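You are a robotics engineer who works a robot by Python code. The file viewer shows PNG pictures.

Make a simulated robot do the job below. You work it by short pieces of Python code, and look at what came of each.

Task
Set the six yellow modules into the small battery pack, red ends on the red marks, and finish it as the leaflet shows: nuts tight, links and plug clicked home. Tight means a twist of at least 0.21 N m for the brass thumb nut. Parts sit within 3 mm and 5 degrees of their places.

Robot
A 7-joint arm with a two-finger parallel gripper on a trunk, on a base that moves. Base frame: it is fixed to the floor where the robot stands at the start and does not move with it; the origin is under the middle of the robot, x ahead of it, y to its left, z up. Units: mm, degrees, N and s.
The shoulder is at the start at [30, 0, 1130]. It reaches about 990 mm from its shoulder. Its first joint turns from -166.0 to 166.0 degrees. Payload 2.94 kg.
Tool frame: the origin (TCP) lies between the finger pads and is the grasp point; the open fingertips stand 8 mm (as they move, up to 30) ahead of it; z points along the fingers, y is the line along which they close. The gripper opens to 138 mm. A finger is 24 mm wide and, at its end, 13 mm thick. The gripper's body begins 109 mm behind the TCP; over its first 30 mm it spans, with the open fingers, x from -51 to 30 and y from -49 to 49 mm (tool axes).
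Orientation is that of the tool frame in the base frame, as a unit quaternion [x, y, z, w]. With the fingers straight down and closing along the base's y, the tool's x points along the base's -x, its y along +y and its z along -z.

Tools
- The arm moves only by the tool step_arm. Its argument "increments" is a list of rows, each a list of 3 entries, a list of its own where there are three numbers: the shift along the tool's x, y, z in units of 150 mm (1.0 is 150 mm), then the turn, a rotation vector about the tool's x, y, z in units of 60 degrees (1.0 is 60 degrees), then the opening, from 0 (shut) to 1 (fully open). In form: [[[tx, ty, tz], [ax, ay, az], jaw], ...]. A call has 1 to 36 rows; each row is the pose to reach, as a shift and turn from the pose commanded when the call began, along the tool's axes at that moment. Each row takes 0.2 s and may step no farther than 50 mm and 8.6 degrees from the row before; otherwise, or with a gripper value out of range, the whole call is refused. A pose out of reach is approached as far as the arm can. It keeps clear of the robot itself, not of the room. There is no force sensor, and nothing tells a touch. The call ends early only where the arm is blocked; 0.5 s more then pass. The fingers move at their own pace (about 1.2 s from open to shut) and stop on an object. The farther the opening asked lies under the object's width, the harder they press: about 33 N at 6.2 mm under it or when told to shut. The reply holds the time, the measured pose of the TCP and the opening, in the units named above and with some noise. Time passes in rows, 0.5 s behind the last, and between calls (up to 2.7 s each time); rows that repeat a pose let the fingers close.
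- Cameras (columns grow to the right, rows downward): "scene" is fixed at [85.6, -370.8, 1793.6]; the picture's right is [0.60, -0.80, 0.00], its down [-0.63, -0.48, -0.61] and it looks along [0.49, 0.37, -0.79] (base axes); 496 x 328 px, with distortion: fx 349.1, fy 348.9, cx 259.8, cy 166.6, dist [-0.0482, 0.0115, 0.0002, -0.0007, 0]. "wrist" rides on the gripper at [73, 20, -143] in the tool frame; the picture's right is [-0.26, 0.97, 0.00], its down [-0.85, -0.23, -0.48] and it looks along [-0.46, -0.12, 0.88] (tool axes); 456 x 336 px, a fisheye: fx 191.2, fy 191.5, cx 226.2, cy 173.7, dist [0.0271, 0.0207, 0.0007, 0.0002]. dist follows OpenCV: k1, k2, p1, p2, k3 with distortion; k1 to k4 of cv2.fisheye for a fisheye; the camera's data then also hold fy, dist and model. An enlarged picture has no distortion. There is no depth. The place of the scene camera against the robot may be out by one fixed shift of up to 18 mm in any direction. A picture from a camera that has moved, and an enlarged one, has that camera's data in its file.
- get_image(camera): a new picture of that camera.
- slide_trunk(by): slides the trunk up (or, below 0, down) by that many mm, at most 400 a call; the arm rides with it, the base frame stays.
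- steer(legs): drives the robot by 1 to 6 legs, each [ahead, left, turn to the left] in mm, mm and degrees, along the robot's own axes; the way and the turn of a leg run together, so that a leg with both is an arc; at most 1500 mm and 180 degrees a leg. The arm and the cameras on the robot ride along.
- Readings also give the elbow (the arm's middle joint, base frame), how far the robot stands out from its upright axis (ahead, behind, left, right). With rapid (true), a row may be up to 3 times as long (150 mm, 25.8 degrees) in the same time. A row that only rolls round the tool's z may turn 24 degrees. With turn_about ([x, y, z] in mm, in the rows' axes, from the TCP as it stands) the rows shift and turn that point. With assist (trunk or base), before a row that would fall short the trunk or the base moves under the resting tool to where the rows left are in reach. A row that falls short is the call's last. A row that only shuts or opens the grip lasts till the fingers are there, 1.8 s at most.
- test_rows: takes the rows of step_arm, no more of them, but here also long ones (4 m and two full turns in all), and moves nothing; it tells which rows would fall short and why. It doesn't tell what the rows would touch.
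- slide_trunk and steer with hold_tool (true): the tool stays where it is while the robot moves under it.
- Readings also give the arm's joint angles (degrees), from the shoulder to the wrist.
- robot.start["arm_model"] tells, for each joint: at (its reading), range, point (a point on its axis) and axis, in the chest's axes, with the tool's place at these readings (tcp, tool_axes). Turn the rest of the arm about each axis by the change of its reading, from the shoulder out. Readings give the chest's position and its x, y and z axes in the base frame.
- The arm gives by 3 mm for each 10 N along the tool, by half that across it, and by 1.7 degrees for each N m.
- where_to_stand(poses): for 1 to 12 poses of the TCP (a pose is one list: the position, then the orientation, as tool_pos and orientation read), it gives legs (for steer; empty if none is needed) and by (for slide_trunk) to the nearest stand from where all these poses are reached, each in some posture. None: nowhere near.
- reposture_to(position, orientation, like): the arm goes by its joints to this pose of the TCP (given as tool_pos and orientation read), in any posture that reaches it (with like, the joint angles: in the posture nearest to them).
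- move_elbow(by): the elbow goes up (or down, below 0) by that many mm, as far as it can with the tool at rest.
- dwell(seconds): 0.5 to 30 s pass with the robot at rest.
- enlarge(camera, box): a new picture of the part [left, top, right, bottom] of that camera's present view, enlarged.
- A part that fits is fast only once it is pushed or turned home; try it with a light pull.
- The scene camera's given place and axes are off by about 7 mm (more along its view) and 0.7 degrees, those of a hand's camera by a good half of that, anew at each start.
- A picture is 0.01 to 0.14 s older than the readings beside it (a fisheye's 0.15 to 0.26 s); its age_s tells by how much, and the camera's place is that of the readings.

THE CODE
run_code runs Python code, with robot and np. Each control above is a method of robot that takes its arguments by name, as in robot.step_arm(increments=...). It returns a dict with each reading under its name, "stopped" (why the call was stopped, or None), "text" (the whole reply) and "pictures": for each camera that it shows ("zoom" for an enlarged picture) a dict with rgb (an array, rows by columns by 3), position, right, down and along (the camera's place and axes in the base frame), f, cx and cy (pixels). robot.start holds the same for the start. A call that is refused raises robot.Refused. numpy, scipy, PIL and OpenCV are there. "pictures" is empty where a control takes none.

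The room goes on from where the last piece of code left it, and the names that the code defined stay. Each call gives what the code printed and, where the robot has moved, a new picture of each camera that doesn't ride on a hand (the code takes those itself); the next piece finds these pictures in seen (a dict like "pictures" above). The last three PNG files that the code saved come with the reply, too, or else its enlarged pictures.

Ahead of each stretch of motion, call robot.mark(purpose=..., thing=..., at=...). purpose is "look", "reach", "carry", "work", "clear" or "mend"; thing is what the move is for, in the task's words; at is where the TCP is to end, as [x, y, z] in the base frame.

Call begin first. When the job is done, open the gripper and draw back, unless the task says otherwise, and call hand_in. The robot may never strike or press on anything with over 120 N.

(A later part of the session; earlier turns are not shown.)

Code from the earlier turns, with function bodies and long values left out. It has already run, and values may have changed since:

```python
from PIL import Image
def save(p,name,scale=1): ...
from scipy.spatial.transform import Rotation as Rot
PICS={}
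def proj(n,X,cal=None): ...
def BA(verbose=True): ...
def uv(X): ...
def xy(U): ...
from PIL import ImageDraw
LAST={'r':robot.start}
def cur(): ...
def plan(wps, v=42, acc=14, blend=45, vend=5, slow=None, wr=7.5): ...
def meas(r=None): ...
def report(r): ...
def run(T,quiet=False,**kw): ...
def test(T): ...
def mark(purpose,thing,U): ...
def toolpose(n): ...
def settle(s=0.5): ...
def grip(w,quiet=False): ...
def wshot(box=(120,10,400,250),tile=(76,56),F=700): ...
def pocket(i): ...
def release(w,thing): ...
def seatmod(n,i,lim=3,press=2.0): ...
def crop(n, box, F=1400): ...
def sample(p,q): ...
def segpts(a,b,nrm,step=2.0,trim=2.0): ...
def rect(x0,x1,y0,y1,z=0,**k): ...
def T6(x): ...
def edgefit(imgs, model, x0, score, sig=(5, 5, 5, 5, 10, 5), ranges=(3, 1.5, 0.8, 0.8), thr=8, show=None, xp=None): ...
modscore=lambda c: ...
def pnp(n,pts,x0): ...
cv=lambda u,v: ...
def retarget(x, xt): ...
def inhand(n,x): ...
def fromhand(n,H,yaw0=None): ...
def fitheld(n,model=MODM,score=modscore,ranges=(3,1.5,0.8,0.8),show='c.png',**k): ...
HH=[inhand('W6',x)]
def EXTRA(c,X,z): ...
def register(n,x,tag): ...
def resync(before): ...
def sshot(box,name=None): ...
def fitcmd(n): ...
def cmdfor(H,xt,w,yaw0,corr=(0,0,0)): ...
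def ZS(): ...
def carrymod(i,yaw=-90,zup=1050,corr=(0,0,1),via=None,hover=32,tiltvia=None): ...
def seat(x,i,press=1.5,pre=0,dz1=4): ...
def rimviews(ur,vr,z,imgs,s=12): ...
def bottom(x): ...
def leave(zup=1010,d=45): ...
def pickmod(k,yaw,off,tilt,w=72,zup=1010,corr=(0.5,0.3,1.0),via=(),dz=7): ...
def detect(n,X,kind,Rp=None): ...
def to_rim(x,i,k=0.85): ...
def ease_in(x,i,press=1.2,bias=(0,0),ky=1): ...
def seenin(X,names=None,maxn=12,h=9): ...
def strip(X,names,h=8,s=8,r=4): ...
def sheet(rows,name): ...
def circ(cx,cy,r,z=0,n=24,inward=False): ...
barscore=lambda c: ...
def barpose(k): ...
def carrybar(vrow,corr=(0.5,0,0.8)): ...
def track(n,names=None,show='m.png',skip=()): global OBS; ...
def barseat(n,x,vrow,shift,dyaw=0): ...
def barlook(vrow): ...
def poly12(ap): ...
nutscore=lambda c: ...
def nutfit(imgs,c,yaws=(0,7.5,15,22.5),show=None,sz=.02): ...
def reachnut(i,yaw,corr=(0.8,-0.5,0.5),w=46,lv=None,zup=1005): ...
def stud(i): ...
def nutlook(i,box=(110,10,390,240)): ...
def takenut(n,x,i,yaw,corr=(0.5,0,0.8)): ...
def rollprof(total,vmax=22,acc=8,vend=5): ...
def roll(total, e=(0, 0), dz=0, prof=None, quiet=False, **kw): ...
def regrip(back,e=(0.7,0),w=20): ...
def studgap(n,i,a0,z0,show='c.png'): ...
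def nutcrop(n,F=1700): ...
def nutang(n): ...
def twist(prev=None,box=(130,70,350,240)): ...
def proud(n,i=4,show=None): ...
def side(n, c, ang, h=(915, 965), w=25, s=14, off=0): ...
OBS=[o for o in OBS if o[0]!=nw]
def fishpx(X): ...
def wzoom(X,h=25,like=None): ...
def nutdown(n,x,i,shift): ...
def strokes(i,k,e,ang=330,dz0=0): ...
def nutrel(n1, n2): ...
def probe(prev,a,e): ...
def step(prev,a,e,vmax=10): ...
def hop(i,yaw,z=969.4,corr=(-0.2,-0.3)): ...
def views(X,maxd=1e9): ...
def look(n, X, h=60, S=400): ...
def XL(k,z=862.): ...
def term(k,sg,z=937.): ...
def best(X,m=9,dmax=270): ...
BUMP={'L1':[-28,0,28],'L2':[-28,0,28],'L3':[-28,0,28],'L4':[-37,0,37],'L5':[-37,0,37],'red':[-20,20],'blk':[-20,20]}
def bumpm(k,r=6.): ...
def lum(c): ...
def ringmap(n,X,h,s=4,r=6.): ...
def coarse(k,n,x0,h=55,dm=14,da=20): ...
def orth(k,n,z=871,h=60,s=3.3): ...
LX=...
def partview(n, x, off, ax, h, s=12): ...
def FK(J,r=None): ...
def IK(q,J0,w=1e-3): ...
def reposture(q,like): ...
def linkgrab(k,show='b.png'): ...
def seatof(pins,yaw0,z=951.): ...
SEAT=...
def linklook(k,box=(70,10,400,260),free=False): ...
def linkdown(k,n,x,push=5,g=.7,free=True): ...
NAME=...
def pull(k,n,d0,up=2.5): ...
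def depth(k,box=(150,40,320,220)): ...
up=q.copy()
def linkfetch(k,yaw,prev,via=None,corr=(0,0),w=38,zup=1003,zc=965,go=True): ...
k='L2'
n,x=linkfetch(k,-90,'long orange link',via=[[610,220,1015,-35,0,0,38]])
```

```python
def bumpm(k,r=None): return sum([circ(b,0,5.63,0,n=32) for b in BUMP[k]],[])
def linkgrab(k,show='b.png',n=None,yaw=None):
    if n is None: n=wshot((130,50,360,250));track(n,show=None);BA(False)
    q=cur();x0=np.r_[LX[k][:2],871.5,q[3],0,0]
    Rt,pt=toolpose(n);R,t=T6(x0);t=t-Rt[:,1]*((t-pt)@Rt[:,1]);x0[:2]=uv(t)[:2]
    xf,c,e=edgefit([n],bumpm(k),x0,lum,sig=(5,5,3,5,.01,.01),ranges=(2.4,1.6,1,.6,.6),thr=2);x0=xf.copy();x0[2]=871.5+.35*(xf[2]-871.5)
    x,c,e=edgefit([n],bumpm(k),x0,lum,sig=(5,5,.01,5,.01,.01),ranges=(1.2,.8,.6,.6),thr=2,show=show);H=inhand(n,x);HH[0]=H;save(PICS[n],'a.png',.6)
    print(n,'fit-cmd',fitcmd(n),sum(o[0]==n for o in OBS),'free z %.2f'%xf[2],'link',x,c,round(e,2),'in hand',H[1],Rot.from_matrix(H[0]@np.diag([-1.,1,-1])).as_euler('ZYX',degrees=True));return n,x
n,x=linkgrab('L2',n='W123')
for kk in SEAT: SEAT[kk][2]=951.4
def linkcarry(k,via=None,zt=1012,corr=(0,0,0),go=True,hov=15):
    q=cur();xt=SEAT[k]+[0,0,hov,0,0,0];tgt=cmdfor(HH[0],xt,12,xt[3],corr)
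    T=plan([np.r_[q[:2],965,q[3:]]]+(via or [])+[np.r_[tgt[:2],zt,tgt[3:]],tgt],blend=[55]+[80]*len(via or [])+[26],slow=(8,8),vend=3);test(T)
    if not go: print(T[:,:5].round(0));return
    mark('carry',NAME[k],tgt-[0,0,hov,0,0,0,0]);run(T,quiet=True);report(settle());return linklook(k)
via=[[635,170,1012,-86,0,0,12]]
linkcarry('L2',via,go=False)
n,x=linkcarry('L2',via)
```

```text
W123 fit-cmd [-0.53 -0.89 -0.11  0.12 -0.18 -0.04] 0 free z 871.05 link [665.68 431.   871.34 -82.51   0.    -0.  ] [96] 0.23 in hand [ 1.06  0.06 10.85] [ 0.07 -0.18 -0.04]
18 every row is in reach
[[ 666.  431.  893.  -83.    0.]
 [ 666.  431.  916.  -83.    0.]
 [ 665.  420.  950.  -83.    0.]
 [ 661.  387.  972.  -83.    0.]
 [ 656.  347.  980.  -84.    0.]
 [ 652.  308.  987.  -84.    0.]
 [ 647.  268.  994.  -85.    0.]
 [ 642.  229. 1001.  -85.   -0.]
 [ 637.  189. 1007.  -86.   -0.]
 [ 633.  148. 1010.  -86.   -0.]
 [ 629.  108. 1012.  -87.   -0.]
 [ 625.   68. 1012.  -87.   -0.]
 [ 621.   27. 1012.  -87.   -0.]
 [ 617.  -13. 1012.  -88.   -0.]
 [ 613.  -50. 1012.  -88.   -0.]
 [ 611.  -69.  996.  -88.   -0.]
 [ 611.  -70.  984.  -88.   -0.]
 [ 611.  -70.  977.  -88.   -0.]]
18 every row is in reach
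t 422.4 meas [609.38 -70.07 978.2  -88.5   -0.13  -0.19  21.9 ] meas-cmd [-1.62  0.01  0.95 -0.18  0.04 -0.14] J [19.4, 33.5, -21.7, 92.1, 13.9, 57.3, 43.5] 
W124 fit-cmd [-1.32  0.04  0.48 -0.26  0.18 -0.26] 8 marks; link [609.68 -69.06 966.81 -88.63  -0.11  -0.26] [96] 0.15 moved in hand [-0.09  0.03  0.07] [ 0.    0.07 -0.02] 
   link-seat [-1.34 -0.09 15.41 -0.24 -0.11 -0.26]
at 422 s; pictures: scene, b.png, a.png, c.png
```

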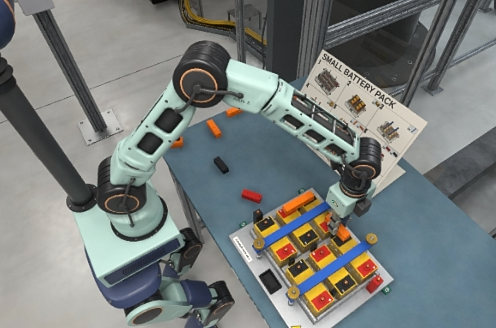

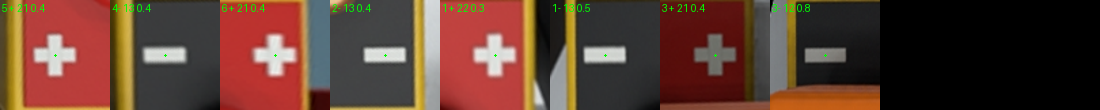

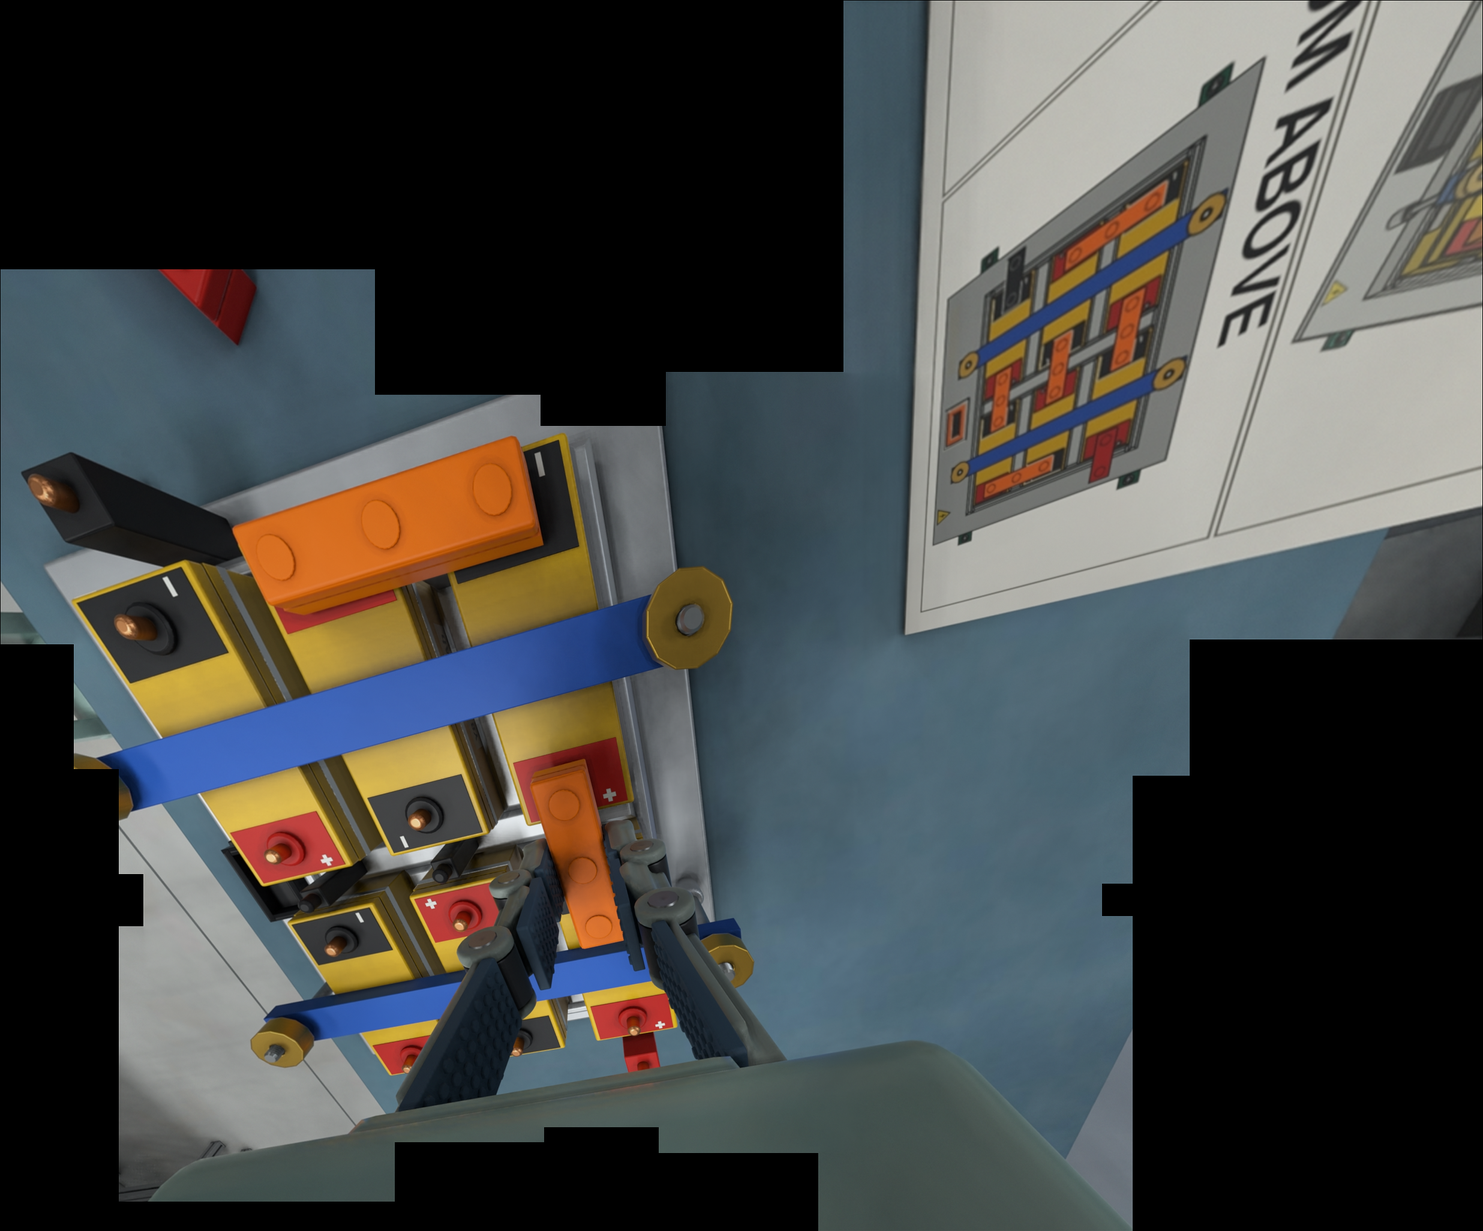

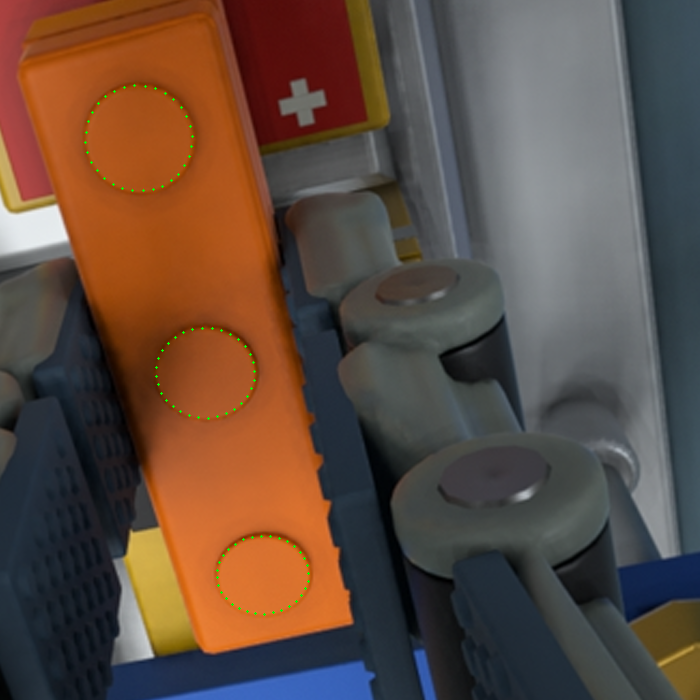

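```python
for kk,nom in [('L2',-89.6),('L3',-89.6),('L1',-89.6),('red',-89.6),('blk',-89.6),('L5',.4)]: SEAT[kk][3]=(SEAT[kk][3]+nom)/2
def linkdown(k,n,x,push=8,g=.7):
    q=cur();d=x-SEAT[k];d[3]=(d[3]+90)%180-90;d0=fitcmd(n)[2];gap=d[2];D0[k]=d0
    q1=q.copy();q1[:2]-=g*d[:2];q1[3]-=d[3]*g;q1[2]-=max(1,gap-12);q2=q1.copy();q2[2]=q[2]-gap+4.5
    run(np.vstack([plan([q1],v=3,acc=3,vend=2),np.linspace(q1,q2,4)[1:]]))
    if meas()[2]-cur()[2]-d0>3.2: print('CAUGHT');settle();return linklook(k,free=True)
    q3=q2.copy();q3[2]=q[2]-gap-push;mark('work',NAME[k],q3);run(plan([q3],v=4,acc=4,vend=2),quiet=True);report(settle());return linklook(k,box=(130,40,330,240))
def pull(k,n,to=-1.3):
    q=cur();q[2]+=fitcmd(n)[2]-to;mark('work',NAME[k],q);run(plan([q],v=5,acc=3,vend=1),quiet=True);report(settle());return linklook(k,box=(130,40,330,240))
D0={}
n,x=linkdown('L2',n,x)
```

```text
t 423.8 meas [611.04 -69.36 965.7  -88.5   -0.13  -0.19  21.9 ] meas-cmd [-0.89  0.65 -0.64  0.08  0.04 -0.14] J [19.4, 34.5, -21.4, 92.5, 14.3, 56.0, 43.3] 
t 425.3 meas [611.3  -69.48 963.9  -88.5   -0.09   0.07  21.9 ] meas-cmd [-0.64  0.53 10.06  0.08  0.09  0.11] J [19.7, 35.0, -21.2, 92.4, 14.7, 55.4, 43.0] 
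W125 fit-cmd [-0.85  0.11  9.44 -0.    0.15  0.04] 4 marks; link [611.11 -68.87 952.35 -88.6   -0.06   0.04] [94] 0.18 moved in hand [-0.04 -0.01  0.08] [ 0.    0.09 -0.05] 
   link-seat [ 0.09  0.11  0.95  0.39 -0.06  0.04]
at 425 s; pictures: scene, b.png, a.png, c.png
```

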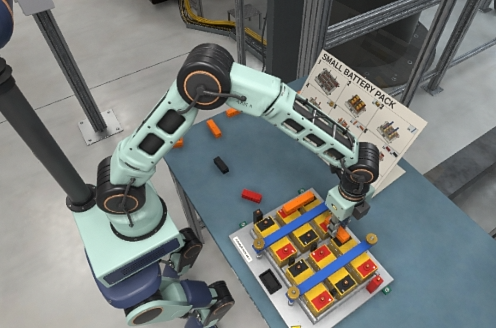

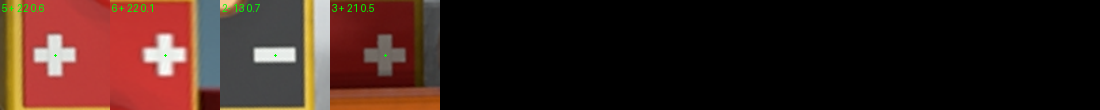

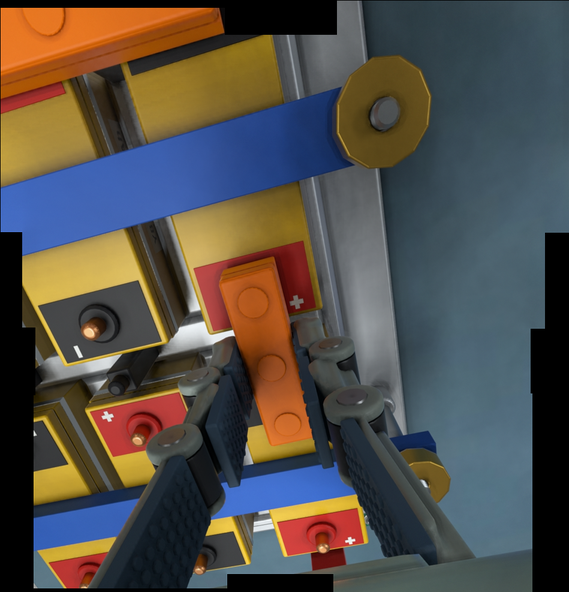

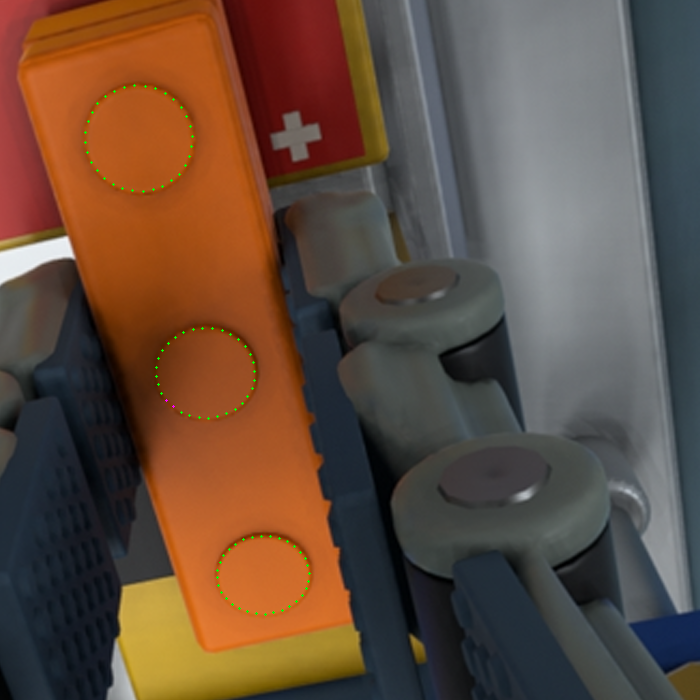

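```python
n,x=pull('L2',n,-1.3)
print('first link',edgefit(['W122','W124'],bumpm('L4'),SEAT['L4'],lum,sig=(5,5,3,5,3,.01),ranges=(1.6,1,.6,.6),thr=2))
```

```text
t 426.6 meas [611.43 -69.54 963.9  -88.5   -0.07  -0.09  21.9 ] meas-cmd [-0.51  0.47 -0.68  0.08  0.11 -0.05] J [19.6, 34.6, -21.3, 92.8, 14.6, 55.3, 43.0] 
W126 fit-cmd [-0.81  0.09 -1.3  -0.01  0.13 -0.04] 4 marks; link [611.14 -68.9  952.35 -88.62  -0.04  -0.04] [95] 0.18 moved in hand [-0.05 -0.01  0.09] [ 0.    0.09 -0.04] 
   link-seat [ 0.12  0.08  0.95  0.38 -0.04 -0.04]
first link (array([573.21,  54.73, 952.01,  -0.59,  -0.07,   0.  ]), [96, 96], 0.15386410539207743)
at 427 s; pictures: scene, b.png, a.png, c.png
```

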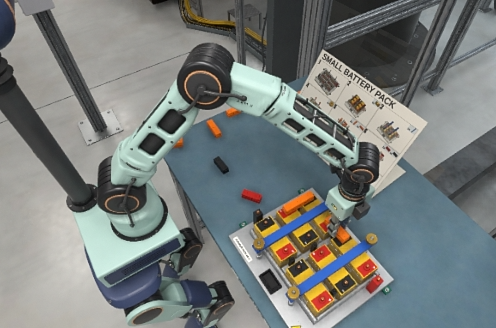

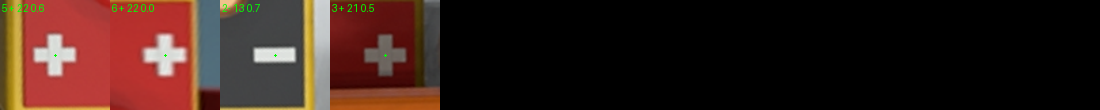

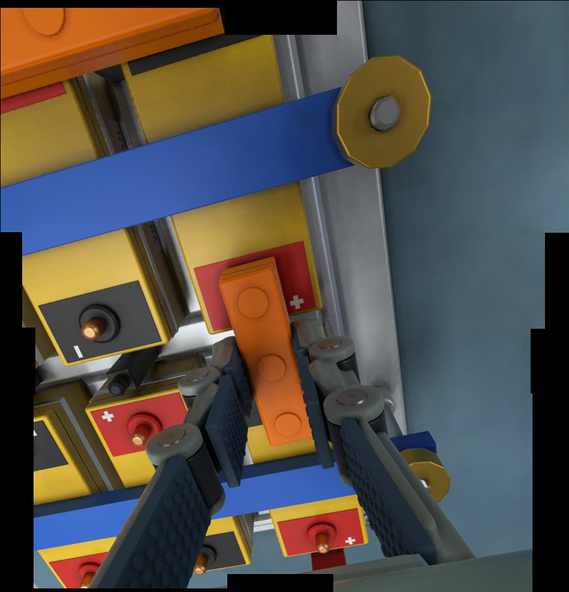

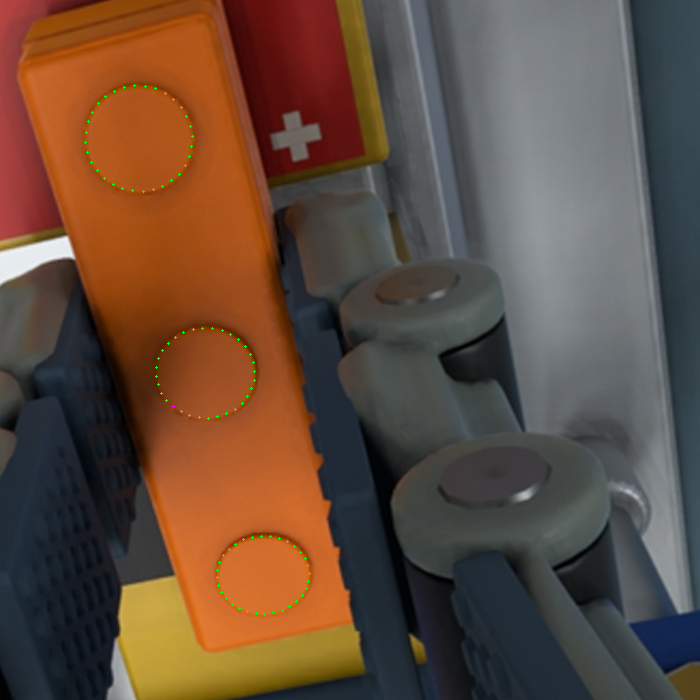

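```python
for kk in SEAT: SEAT[kk][2]=952.1
n,x=linkfetch('L3',0,'short orange link',via=[[628,190,1015,-52,0,0,38]],corr=(0.5,0.5))
assert 20.5<meas()[6]<23.5 and abs(HH[0][1][0])<4
n,x=linkcarry('L3',[[575,170,1012,-56,0,0,12]],corr=(0.8,0,0))
```

```text
21 every row is in reach
t 432.6 meas [650.81 548.53 883.8   -1.2    0.02  -0.11  22.1 ] meas-cmd [-2.59  0.22  1.5  -0.11  0.02 -0.11] J [-29.7, 46.2, 5.7, 84.1, -5.4, 50.0, 38.6] 
t 433.1 meas [650.81 548.53 883.8   -1.2    0.02  -0.11  22.1 ] meas-cmd [-2.59  0.22  1.5  -0.11  0.02 -0.11] J [-29.7, 46.2, 5.7, 84.1, -5.4, 50.0, 38.6] 
W127 fit-cmd [-2.33  0.05  0.9  -0.17  0.07 -0.01] 0 free z 872.19 link [651.78 548.31 871.74  -1.05  -0.    -0.  ] [96] 0.18 in hand [-0.71 -0.03 11.46] [-0.22  0.07 -0.01]
21 every row is in reach
t 438.3 meas [537.54 -69.9  978.   -90.38   0.22   0.12  22.1 ] meas-cmd [-0.31 -1.04 -0.56  0.02  0.16  0.14] J [19.4, 25.6, -25.6, 105.6, 13.8, 51.6, 39.3] 
W128 fit-cmd [-0.39 -0.13  0.04 -0.01  0.16  0.29] 6 marks; link [537.54 -69.73 967.18 -90.19  -0.21   0.28] [96] 0.15 moved in hand [ 0.01  0.06 -0.03] [ 0.   -0.05 -0.  ] 
   link-seat [ 0.53 -0.16 15.08 -0.01 -0.21  0.28]
at 438 s; pictures: scene, b.png, a.png, c.png
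```

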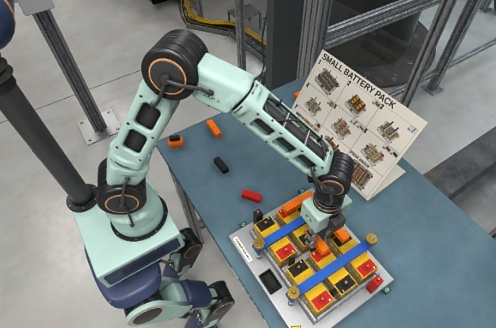

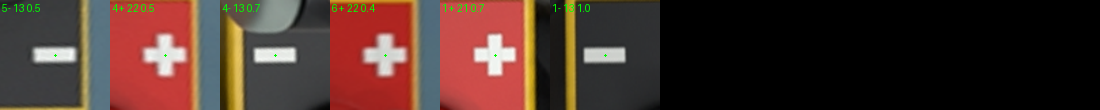

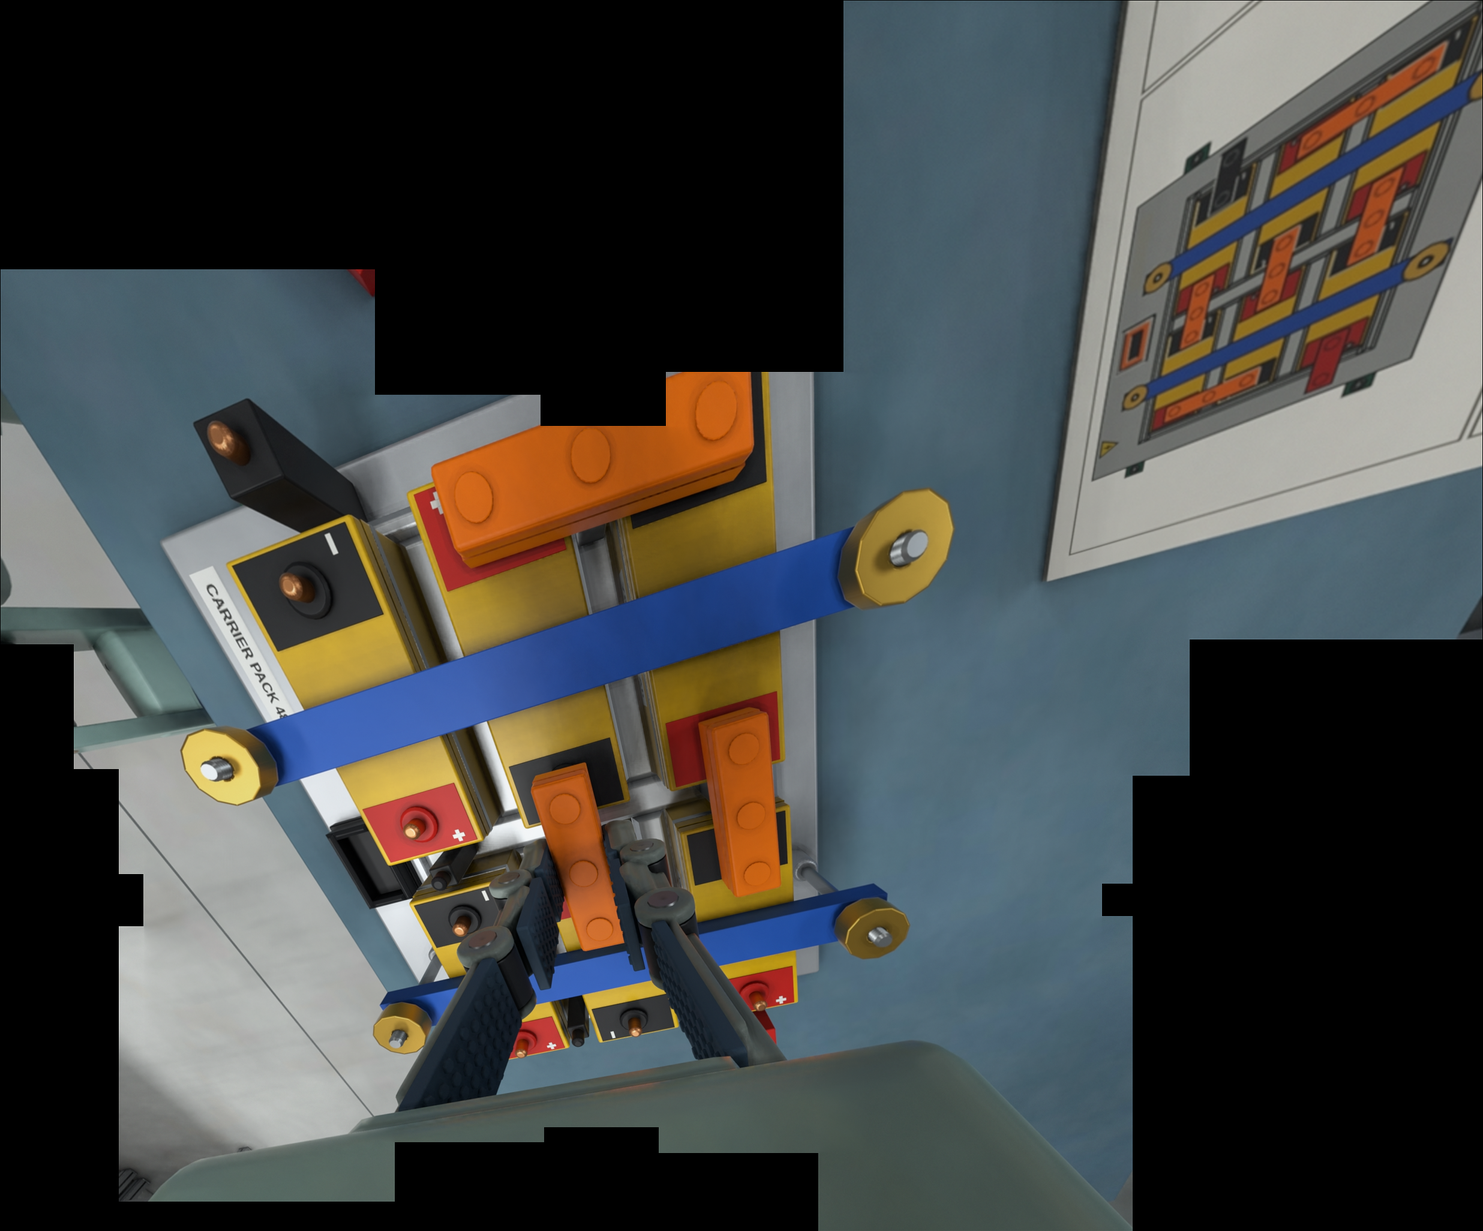

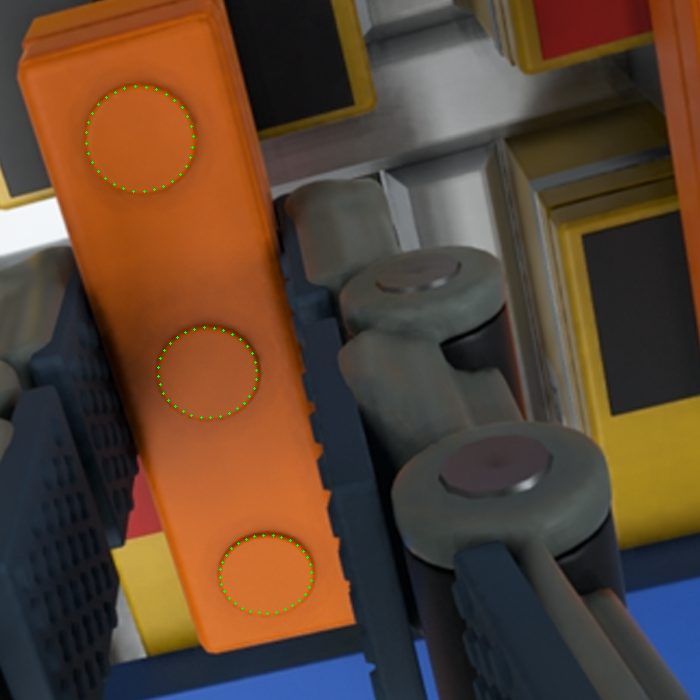

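```python
def seatlink(k,n,x,to=-1.5):
    n,x=linkdown(k,n,x);z1=x[2]
    assert abs(x[2]-SEAT[k][2])<1.2,'not at seat'
    n,x=pull(k,n,to);print('rose by %.2f'%(x[2]-z1));return n,x
n,x=seatlink('L3',n,x)
```

```text
t 439.6 meas [538.01 -68.56 967.5  -90.38   0.22   0.12  22.1 ] meas-cmd [ 0.54  0.18 -0.48  0.01  0.16  0.14] J [19.6, 26.5, -25.2, 106.3, 14.3, 50.0, 38.9] 
t 441.1 meas [536.54 -68.88 964.1  -90.47  -0.     0.    22.1 ] meas-cmd [-0.94 -0.14  8.62 -0.08 -0.07  0.01] J [19.9, 27.3, -25.0, 106.1, 14.6, 49.7, 38.7] 
W129 fit-cmd [-0.46 -0.1   8.12 -0.07  0.04  0.07] 5 marks; link [537.04 -69.52 952.15 -90.24  -0.07   0.07] [96] 0.17 moved in hand [ 0.05  0.04 -0.01] [ 0.   -0.02 -0.01] 
   link-seat [ 0.03  0.05  0.05 -0.06 -0.07  0.07]
t 442.4 meas [536.54 -68.88 964.1  -90.47  -0.     0.    22.1 ] meas-cmd [-0.94 -0.14 -0.99 -0.08 -0.07  0.01] J [19.7, 27.0, -25.1, 106.4, 14.5, 49.7, 38.8] 
W130 fit-cmd [-0.42 -0.12 -1.49 -0.06  0.03 -0.  ] 5 marks; link [537.06 -69.53 952.15 -90.22  -0.04  -0.  ] [96] 0.16 moved in hand [ 0.06  0.04 -0.  ] [-0.   -0.01 -0.02] 
   link-seat [ 0.05  0.04  0.05 -0.04 -0.04 -0.  ]
rose by -0.01
at 442 s; pictures: scene, b.png, a.png, c.png
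```

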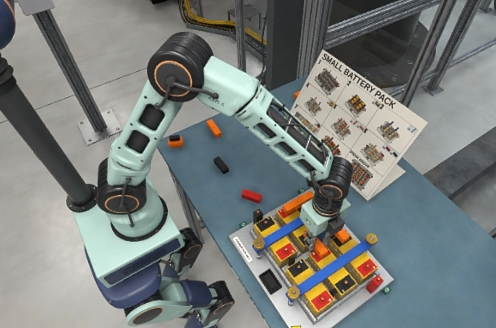

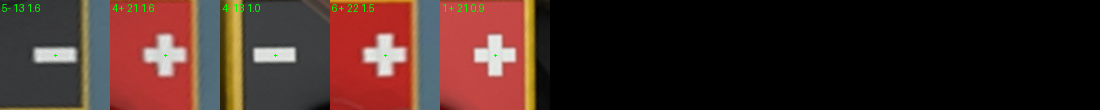

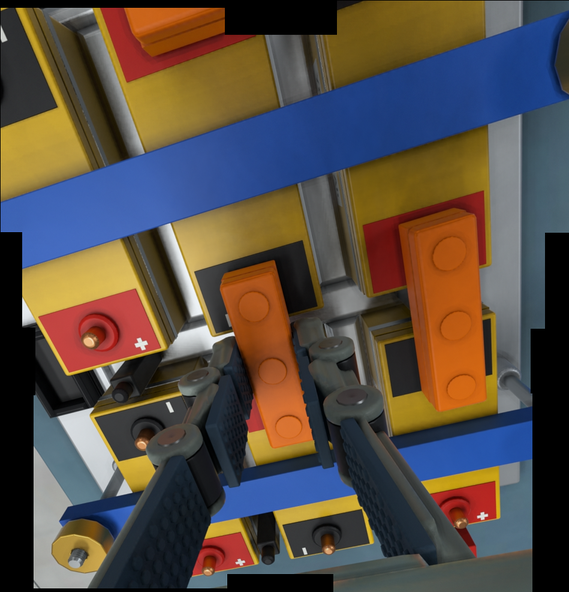

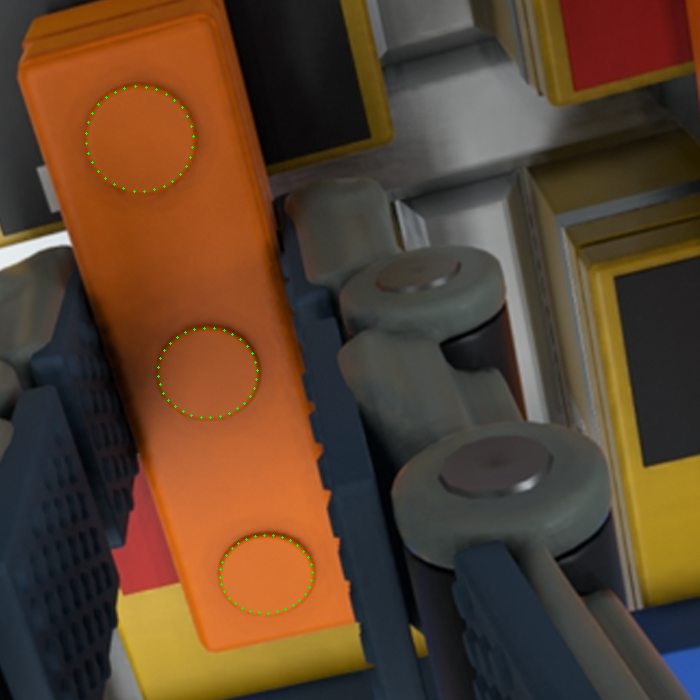

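```python
n,x=linkfetch('L1',-90,'short orange link',via=[[550,190,1012,-91,0,0,38]],corr=(1.2,0.5))
assert 20.5<meas()[6]<23.5 and abs(HH[0][1][0])<4
nplug=wshot((0,60,170,260));save(PICS[nplug],'d.png',.4)
n,x=linkcarry('L1',[[530,150,1012,-90.5,0,0,12]],corr=(0.4,0,0))
```

```text
20 every row is in reach
t 448.2 meas [537.24 508.82 882.   -91.46  -0.16  -0.03  22.3 ] meas-cmd [-0.13 -1.15 -0.3   0.11 -0.16 -0.03] J [-39.8, 32.4, -3.2, 111.3, 3.1, 36.4, 126.4] 
t 448.7 meas [537.24 508.82 882.   -91.46  -0.16  -0.03  22.3 ] meas-cmd [-0.13 -1.15 -0.3   0.11 -0.16 -0.03] J [-39.8, 32.4, -3.2, 111.3, 3.1, 36.4, 126.4] 
W131 fit-cmd [-0.49 -0.78 -0.46 -0.01 -0.12  0.01] 0 free z 871.80 link [536.95 509.45 871.61 -91.47  -0.    -0.  ] [95] 0.19 in hand [ 0.24  0.06 10.24] [-0.11 -0.12  0.01]
20 every row is in reach
t 453.6 meas [463.18 -67.77 978.4  -89.9    0.19  -0.13  22.3 ] meas-cmd [ 0.21  2.26  1.06 -0.22  0.31 -0.15] J [20.3, 18.8, -30.1, 116.7, 12.4, 47.5, 32.7] 
W133 fit-cmd [-0.52  1.88  0.01 -0.28  0.26 -0.16] 6 marks; link [462.52 -67.99 967.15 -89.84  -0.32  -0.16] [96] 0.15 moved in hand [-0.06  0.03 -0.04] [ 0.   -0.05 -0.02] 
   link-seat [-0.12  1.77 15.05 -0.26 -0.32 -0.16]
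at 454 s; pictures: scene, b.png, a.png, c.png
```

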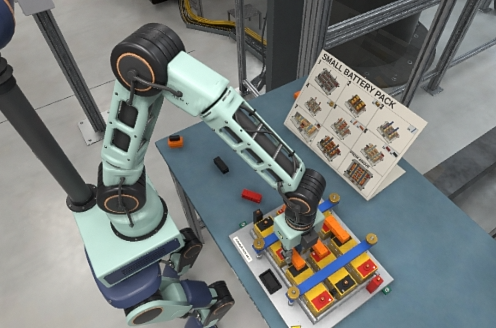

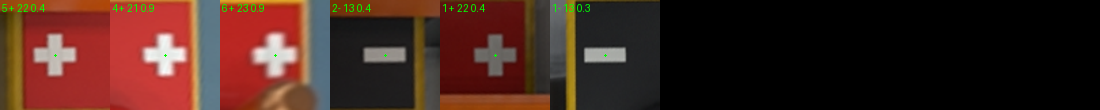

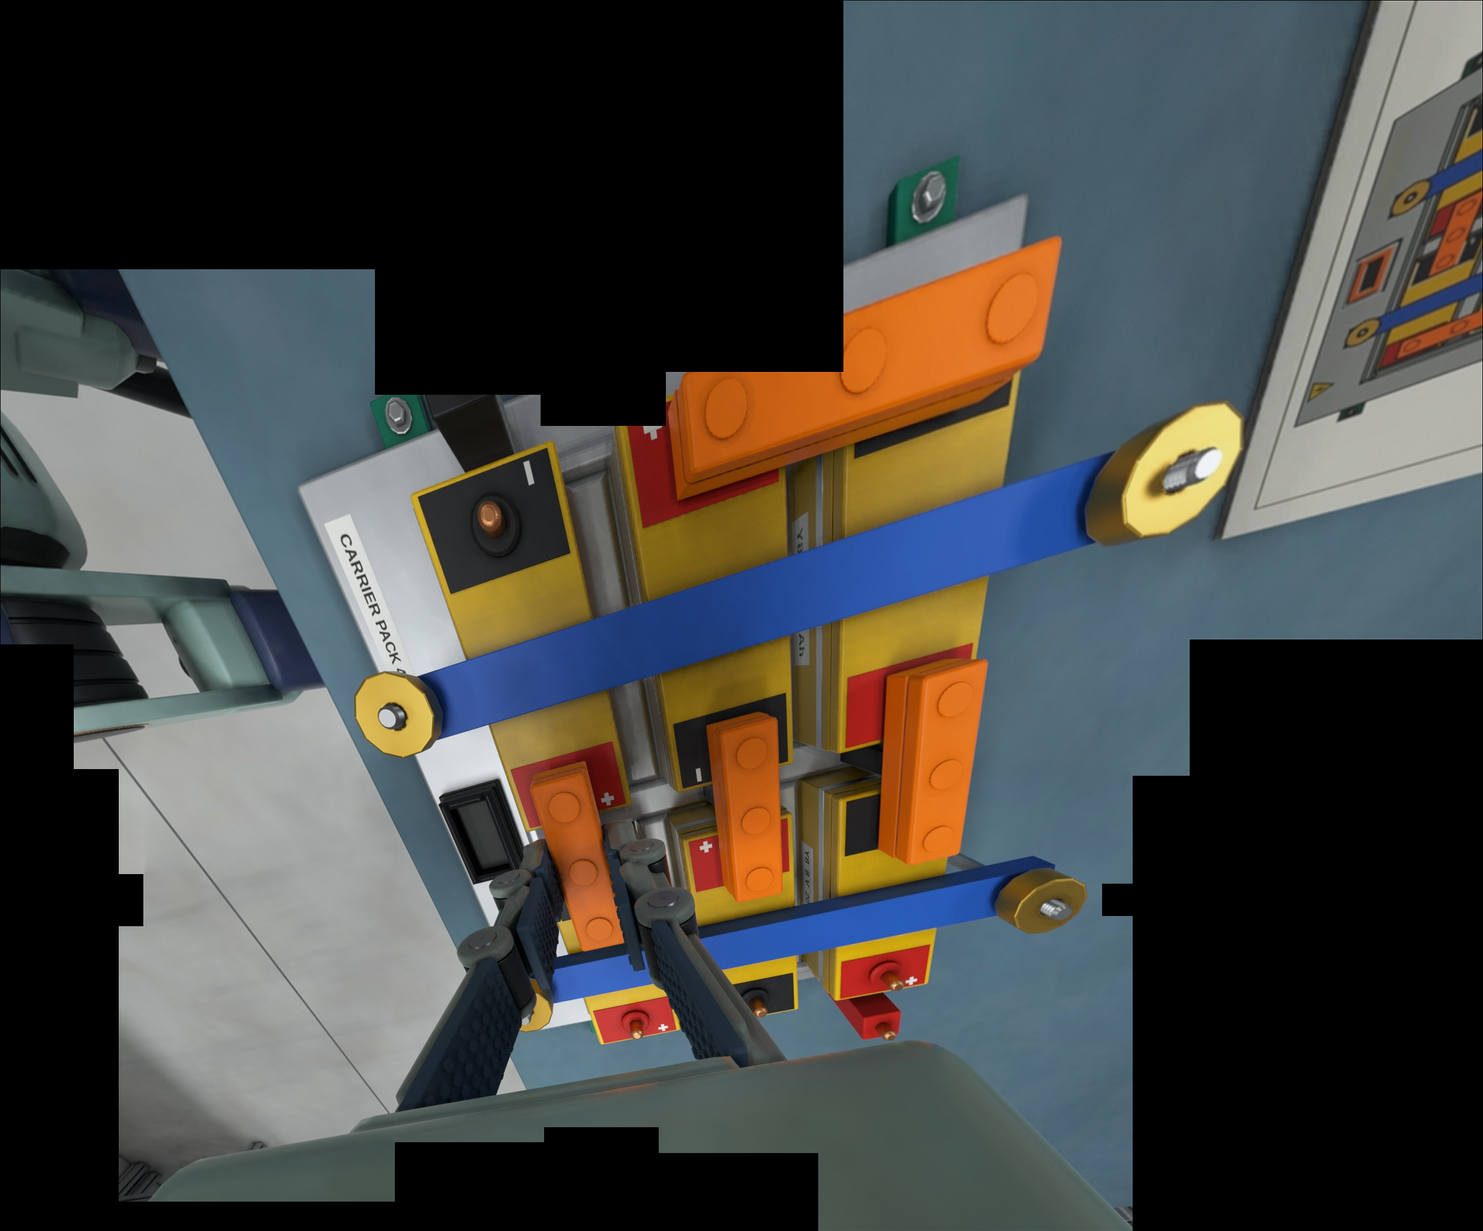

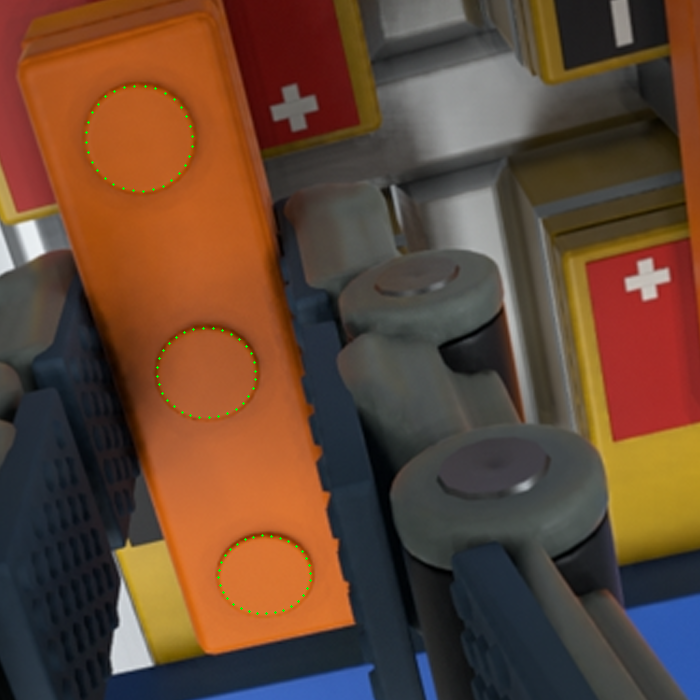

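```python
n,x=seatlink('L1',n,x)
```

```text
t 454.8 meas [462.66 -71.04 967.1  -89.49  -0.25   0.04  22.3 ] meas-cmd [-0.39  0.23  0.31  0.02 -0.13  0.02] J [21.5, 20.3, -29.4, 116.6, 13.8, 46.5, 30.8] 
t 456.3 meas [463.32 -70.8  961.8  -89.49  -0.19   0.13  22.3 ] meas-cmd [ 0.27  0.47  7.51  0.02 -0.07  0.12] J [21.9, 21.0, -29.1, 116.9, 14.4, 45.6, 30.3] 
W134 fit-cmd [-0.1   0.9   7.9  -0.03 -0.02  0.05] 4 marks; link [463.01 -70.07 952.   -89.4   -0.05   0.05] [96] 0.16 moved in hand [ 0.04 -0.02 -0.05] [ 0.   -0.07 -0.02] 
   link-seat [ 0.37 -0.3  -0.1   0.18 -0.05  0.05]
t 457.6 meas [463.32 -70.8  961.8  -89.49  -0.19   0.13  22.3 ] meas-cmd [ 0.27  0.47 -1.89  0.02 -0.07  0.12] J [21.8, 20.7, -29.2, 117.1, 14.3, 45.6, 30.3] 
W135 fit-cmd [-0.08  0.83 -1.54 -0.03 -0.07  0.02] 4 marks; link [463.02 -70.12 951.96 -89.41   0.     0.02] [96] 0.17 moved in hand [ 0.04 -0.01 -0.05] [ 0.   -0.07 -0.01] 
   link-seat [ 0.39 -0.36 -0.14  0.17  0.    0.02]
rose by -0.04
at 458 s; pictures: scene, b.png, a.png, c.png
```

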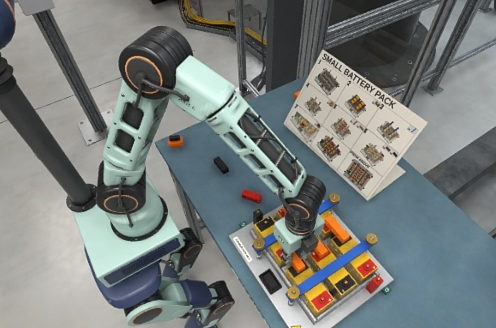

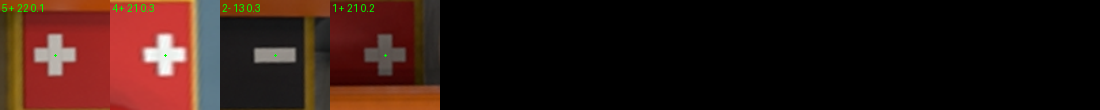

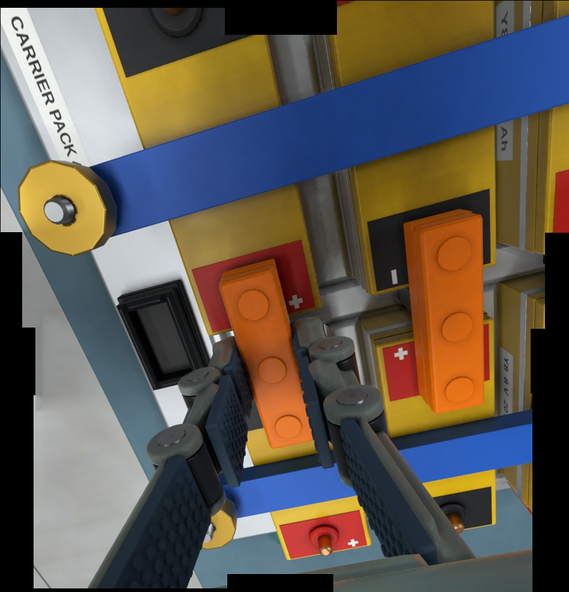

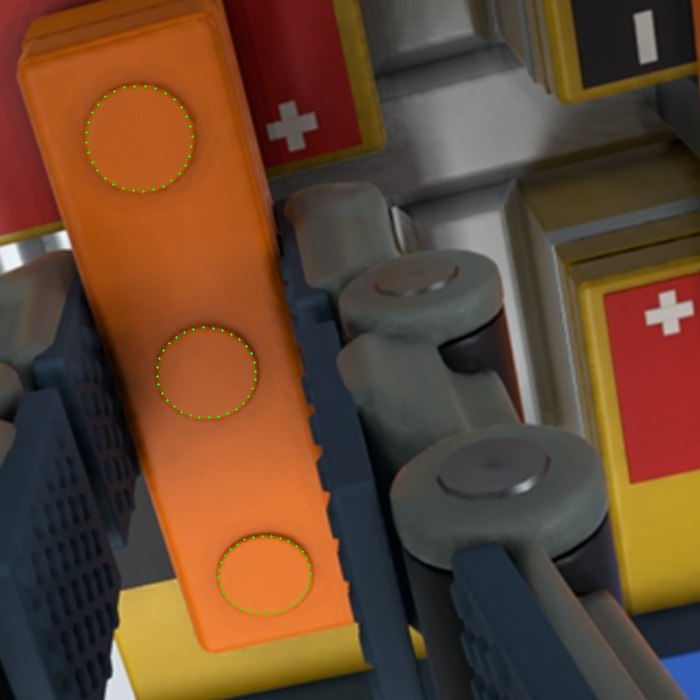

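```python
for kk,loc,a in [('L5',(-37,-124),.2),('red',(74,-144),-89.8),('blk',(-74,144),-89.8)]: SEAT[kk]=np.r_[(pocket(loc)[:2]*2+SEAT[kk][:2])/3,952.1,a,0,0];print(kk,SEAT[kk])
q=cur();q[6]=34;x=LX['L5'];G5=np.r_[x[0]-6.3,x[1]-.1,883.7,x[3],24,0,38];P5=G5+[-42,0,58,0,0,0,0]
T=plan([np.r_[q[:2],1015,q[3:]],[590,230,1020,-38,6,0,38],[740,478,1010,0,18,0,38],P5],blend=[24,90,90],vend=3);test(np.vstack([T,plan([G5])[-1:]]));print(T[:,:5].round(0))
J,er=IK(G5,[-22,68,-3,40,-2,48,22]);print(J,er,[uv(p).round(0) for p in FK(J)[2][3:]])
# leaflet's left edge and the wrist's size, from the scene picture
sn=sshot((255,35,400,250));im=Image.fromarray(PICS[sn]['rgb']);dr=ImageDraw.Draw(im)
for X in [(774,397,849),(879,404.5,1135),(984,412,849)]:
    a=proj(sn,xy(np.array(X,float)));dr.ellipse([a[0]-6,a[1]-6,a[0]+6,a[1]+6],outline=(255,0,0),width=2)
Jn=np.array(LAST['r']['joint angles']);R_,p_,pts=FK(Jn);ax=np.cross(pts[5]-pts[4],pts[6]-pts[5]);ax/=np.linalg.norm(ax)
for s in (-60,0,60):
    c=pts[5]+ax*s;e1=np.cross(ax,[0,0,1.]);e1/=np.linalg.norm(e1);e2=np.cross(ax,e1);C=proj(sn,c+55*(np.outer(np.cos(np.linspace(0,6.29,40)),e1)+np.outer(np.sin(np.linspace(0,6.29,40)),e2)));dr.line([tuple(a) for a in C],fill=(0,255,0))
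im.save('a.png')
```

```text
L5 [ 500.77 -193.82  952.1     0.2     0.      0.  ]
red [ 612.08 -212.9   952.1   -89.8     0.      0.  ]
blk [461.87  73.99 952.1  -89.8    0.     0.  ]
23 every row is in reach
[[ 463.  -71.  975.  -90.   -0.]
 [ 463.  -71.  999.  -89.   -0.]
 [ 475.  -43. 1015.  -85.    0.]
 [ 491.   -5. 1016.  -78.    1.]
 [ 507.   34. 1017.  -72.    2.]
 [ 523.   72. 1017.  -65.    3.]
 [ 540.  110. 1018.  -58.    4.]
 [ 556.  149. 1019.  -52.    4.]
 [ 573.  187. 1019.  -45.    5.]
 [ 591.  224. 1019.  -39.    6.]
 [ 610.  261. 1018.  -33.    8.]
 [ 631.  297. 1017.  -28.    9.]
 [ 652.  333. 1016.  -22.   11.]
 [ 674.  368. 1014.  -17.   13.]
 [ 695.  404. 1013.  -11.   14.]
 [ 721.  437. 1009.   -6.   16.]
 [ 752.  462. 1000.   -2.   18.]
 [ 788.  478.  987.   -0.   20.]
 [ 826.  483.  971.    1.   21.]
 [ 860.  486.  956.    1.   23.]
 [ 881.  487.  946.    1.   24.]
 [ 890.  488.  942.    1.   24.]]
[-23.14  71.17  -5.76  38.16  -4.16  48.37  23.62] 4.555335065870309e-06 [array([ 501.,  367., 1215.]), array([ 610.,  409., 1210.]), array([ 821.,  485., 1132.]), array([ 850.,  486., 1068.])]
at 458 s; pictures: scene, a.png
```

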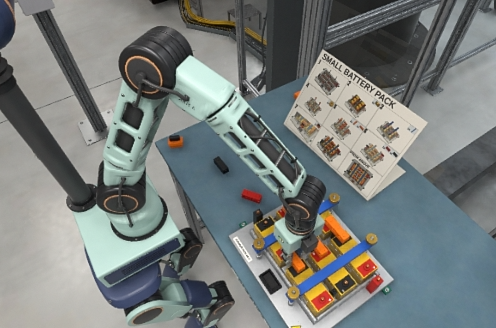

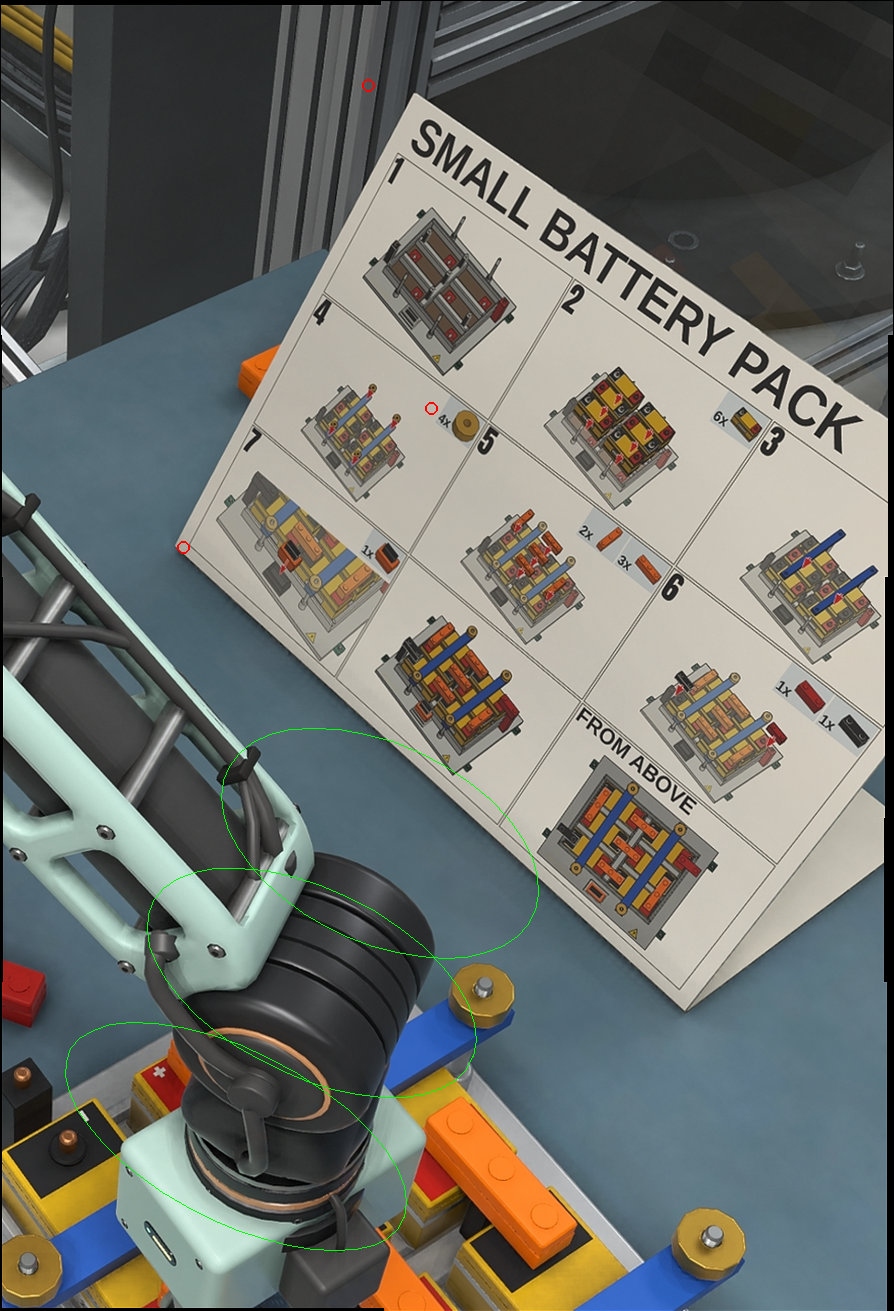

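```python
release(34,'short orange link');mark('reach','long orange link',G5);run(T,quiet=True);report(settle())
n=wshot((110,10,380,250));save(PICS[n],'a.png',.7)
x,c,e=edgefit([n],bumpm('L5'),np.r_[LX['L5'][:2],871.6,LX['L5'][3:]],lum,sig=(5,5,.01,5,.01,.01),ranges=(3,2,1.2,.8,.6),thr=2,show='b.png');print(x,c,e,fitcmd(n))
print(edgefit([n],bumpm('L5'),x,lum,sig=(5,5,5,5,.01,.01),ranges=(.8,.6),thr=2))
print(edgefit([n,'W22','W28'],bumpm('L5'),x,lum,sig=(5,5,5,5,.01,.01),ranges=(2,1.2,.8,.6),thr=2))
```

```text
t 463.7 meas [889.02 485.61 942.     1.04  23.97   0.12  37.4 ] meas-cmd [-0.91 -1.95  0.3  -0.18 -0.03  0.12] J [-21.6, 56.7, 1.8, 57.0, -14.1, 44.7, 29.6] 
[938.72 487.42 871.6    1.25  -0.     0.  ] [93] 0.32352968763557266 [-0.68 -1.48  0.45 -0.17 -0.02  0.15]
(array([938.13, 487.47, 872.25,   1.25,  -0.  ,   0.  ]), [94], 0.2735028547931947)
(array([939.34, 487.47, 870.67,   1.35,  -0.01,   0.  ]), [77, 32, 64], 0.35159823991879224)
at 464 s; pictures: scene, a.png, b.png
```

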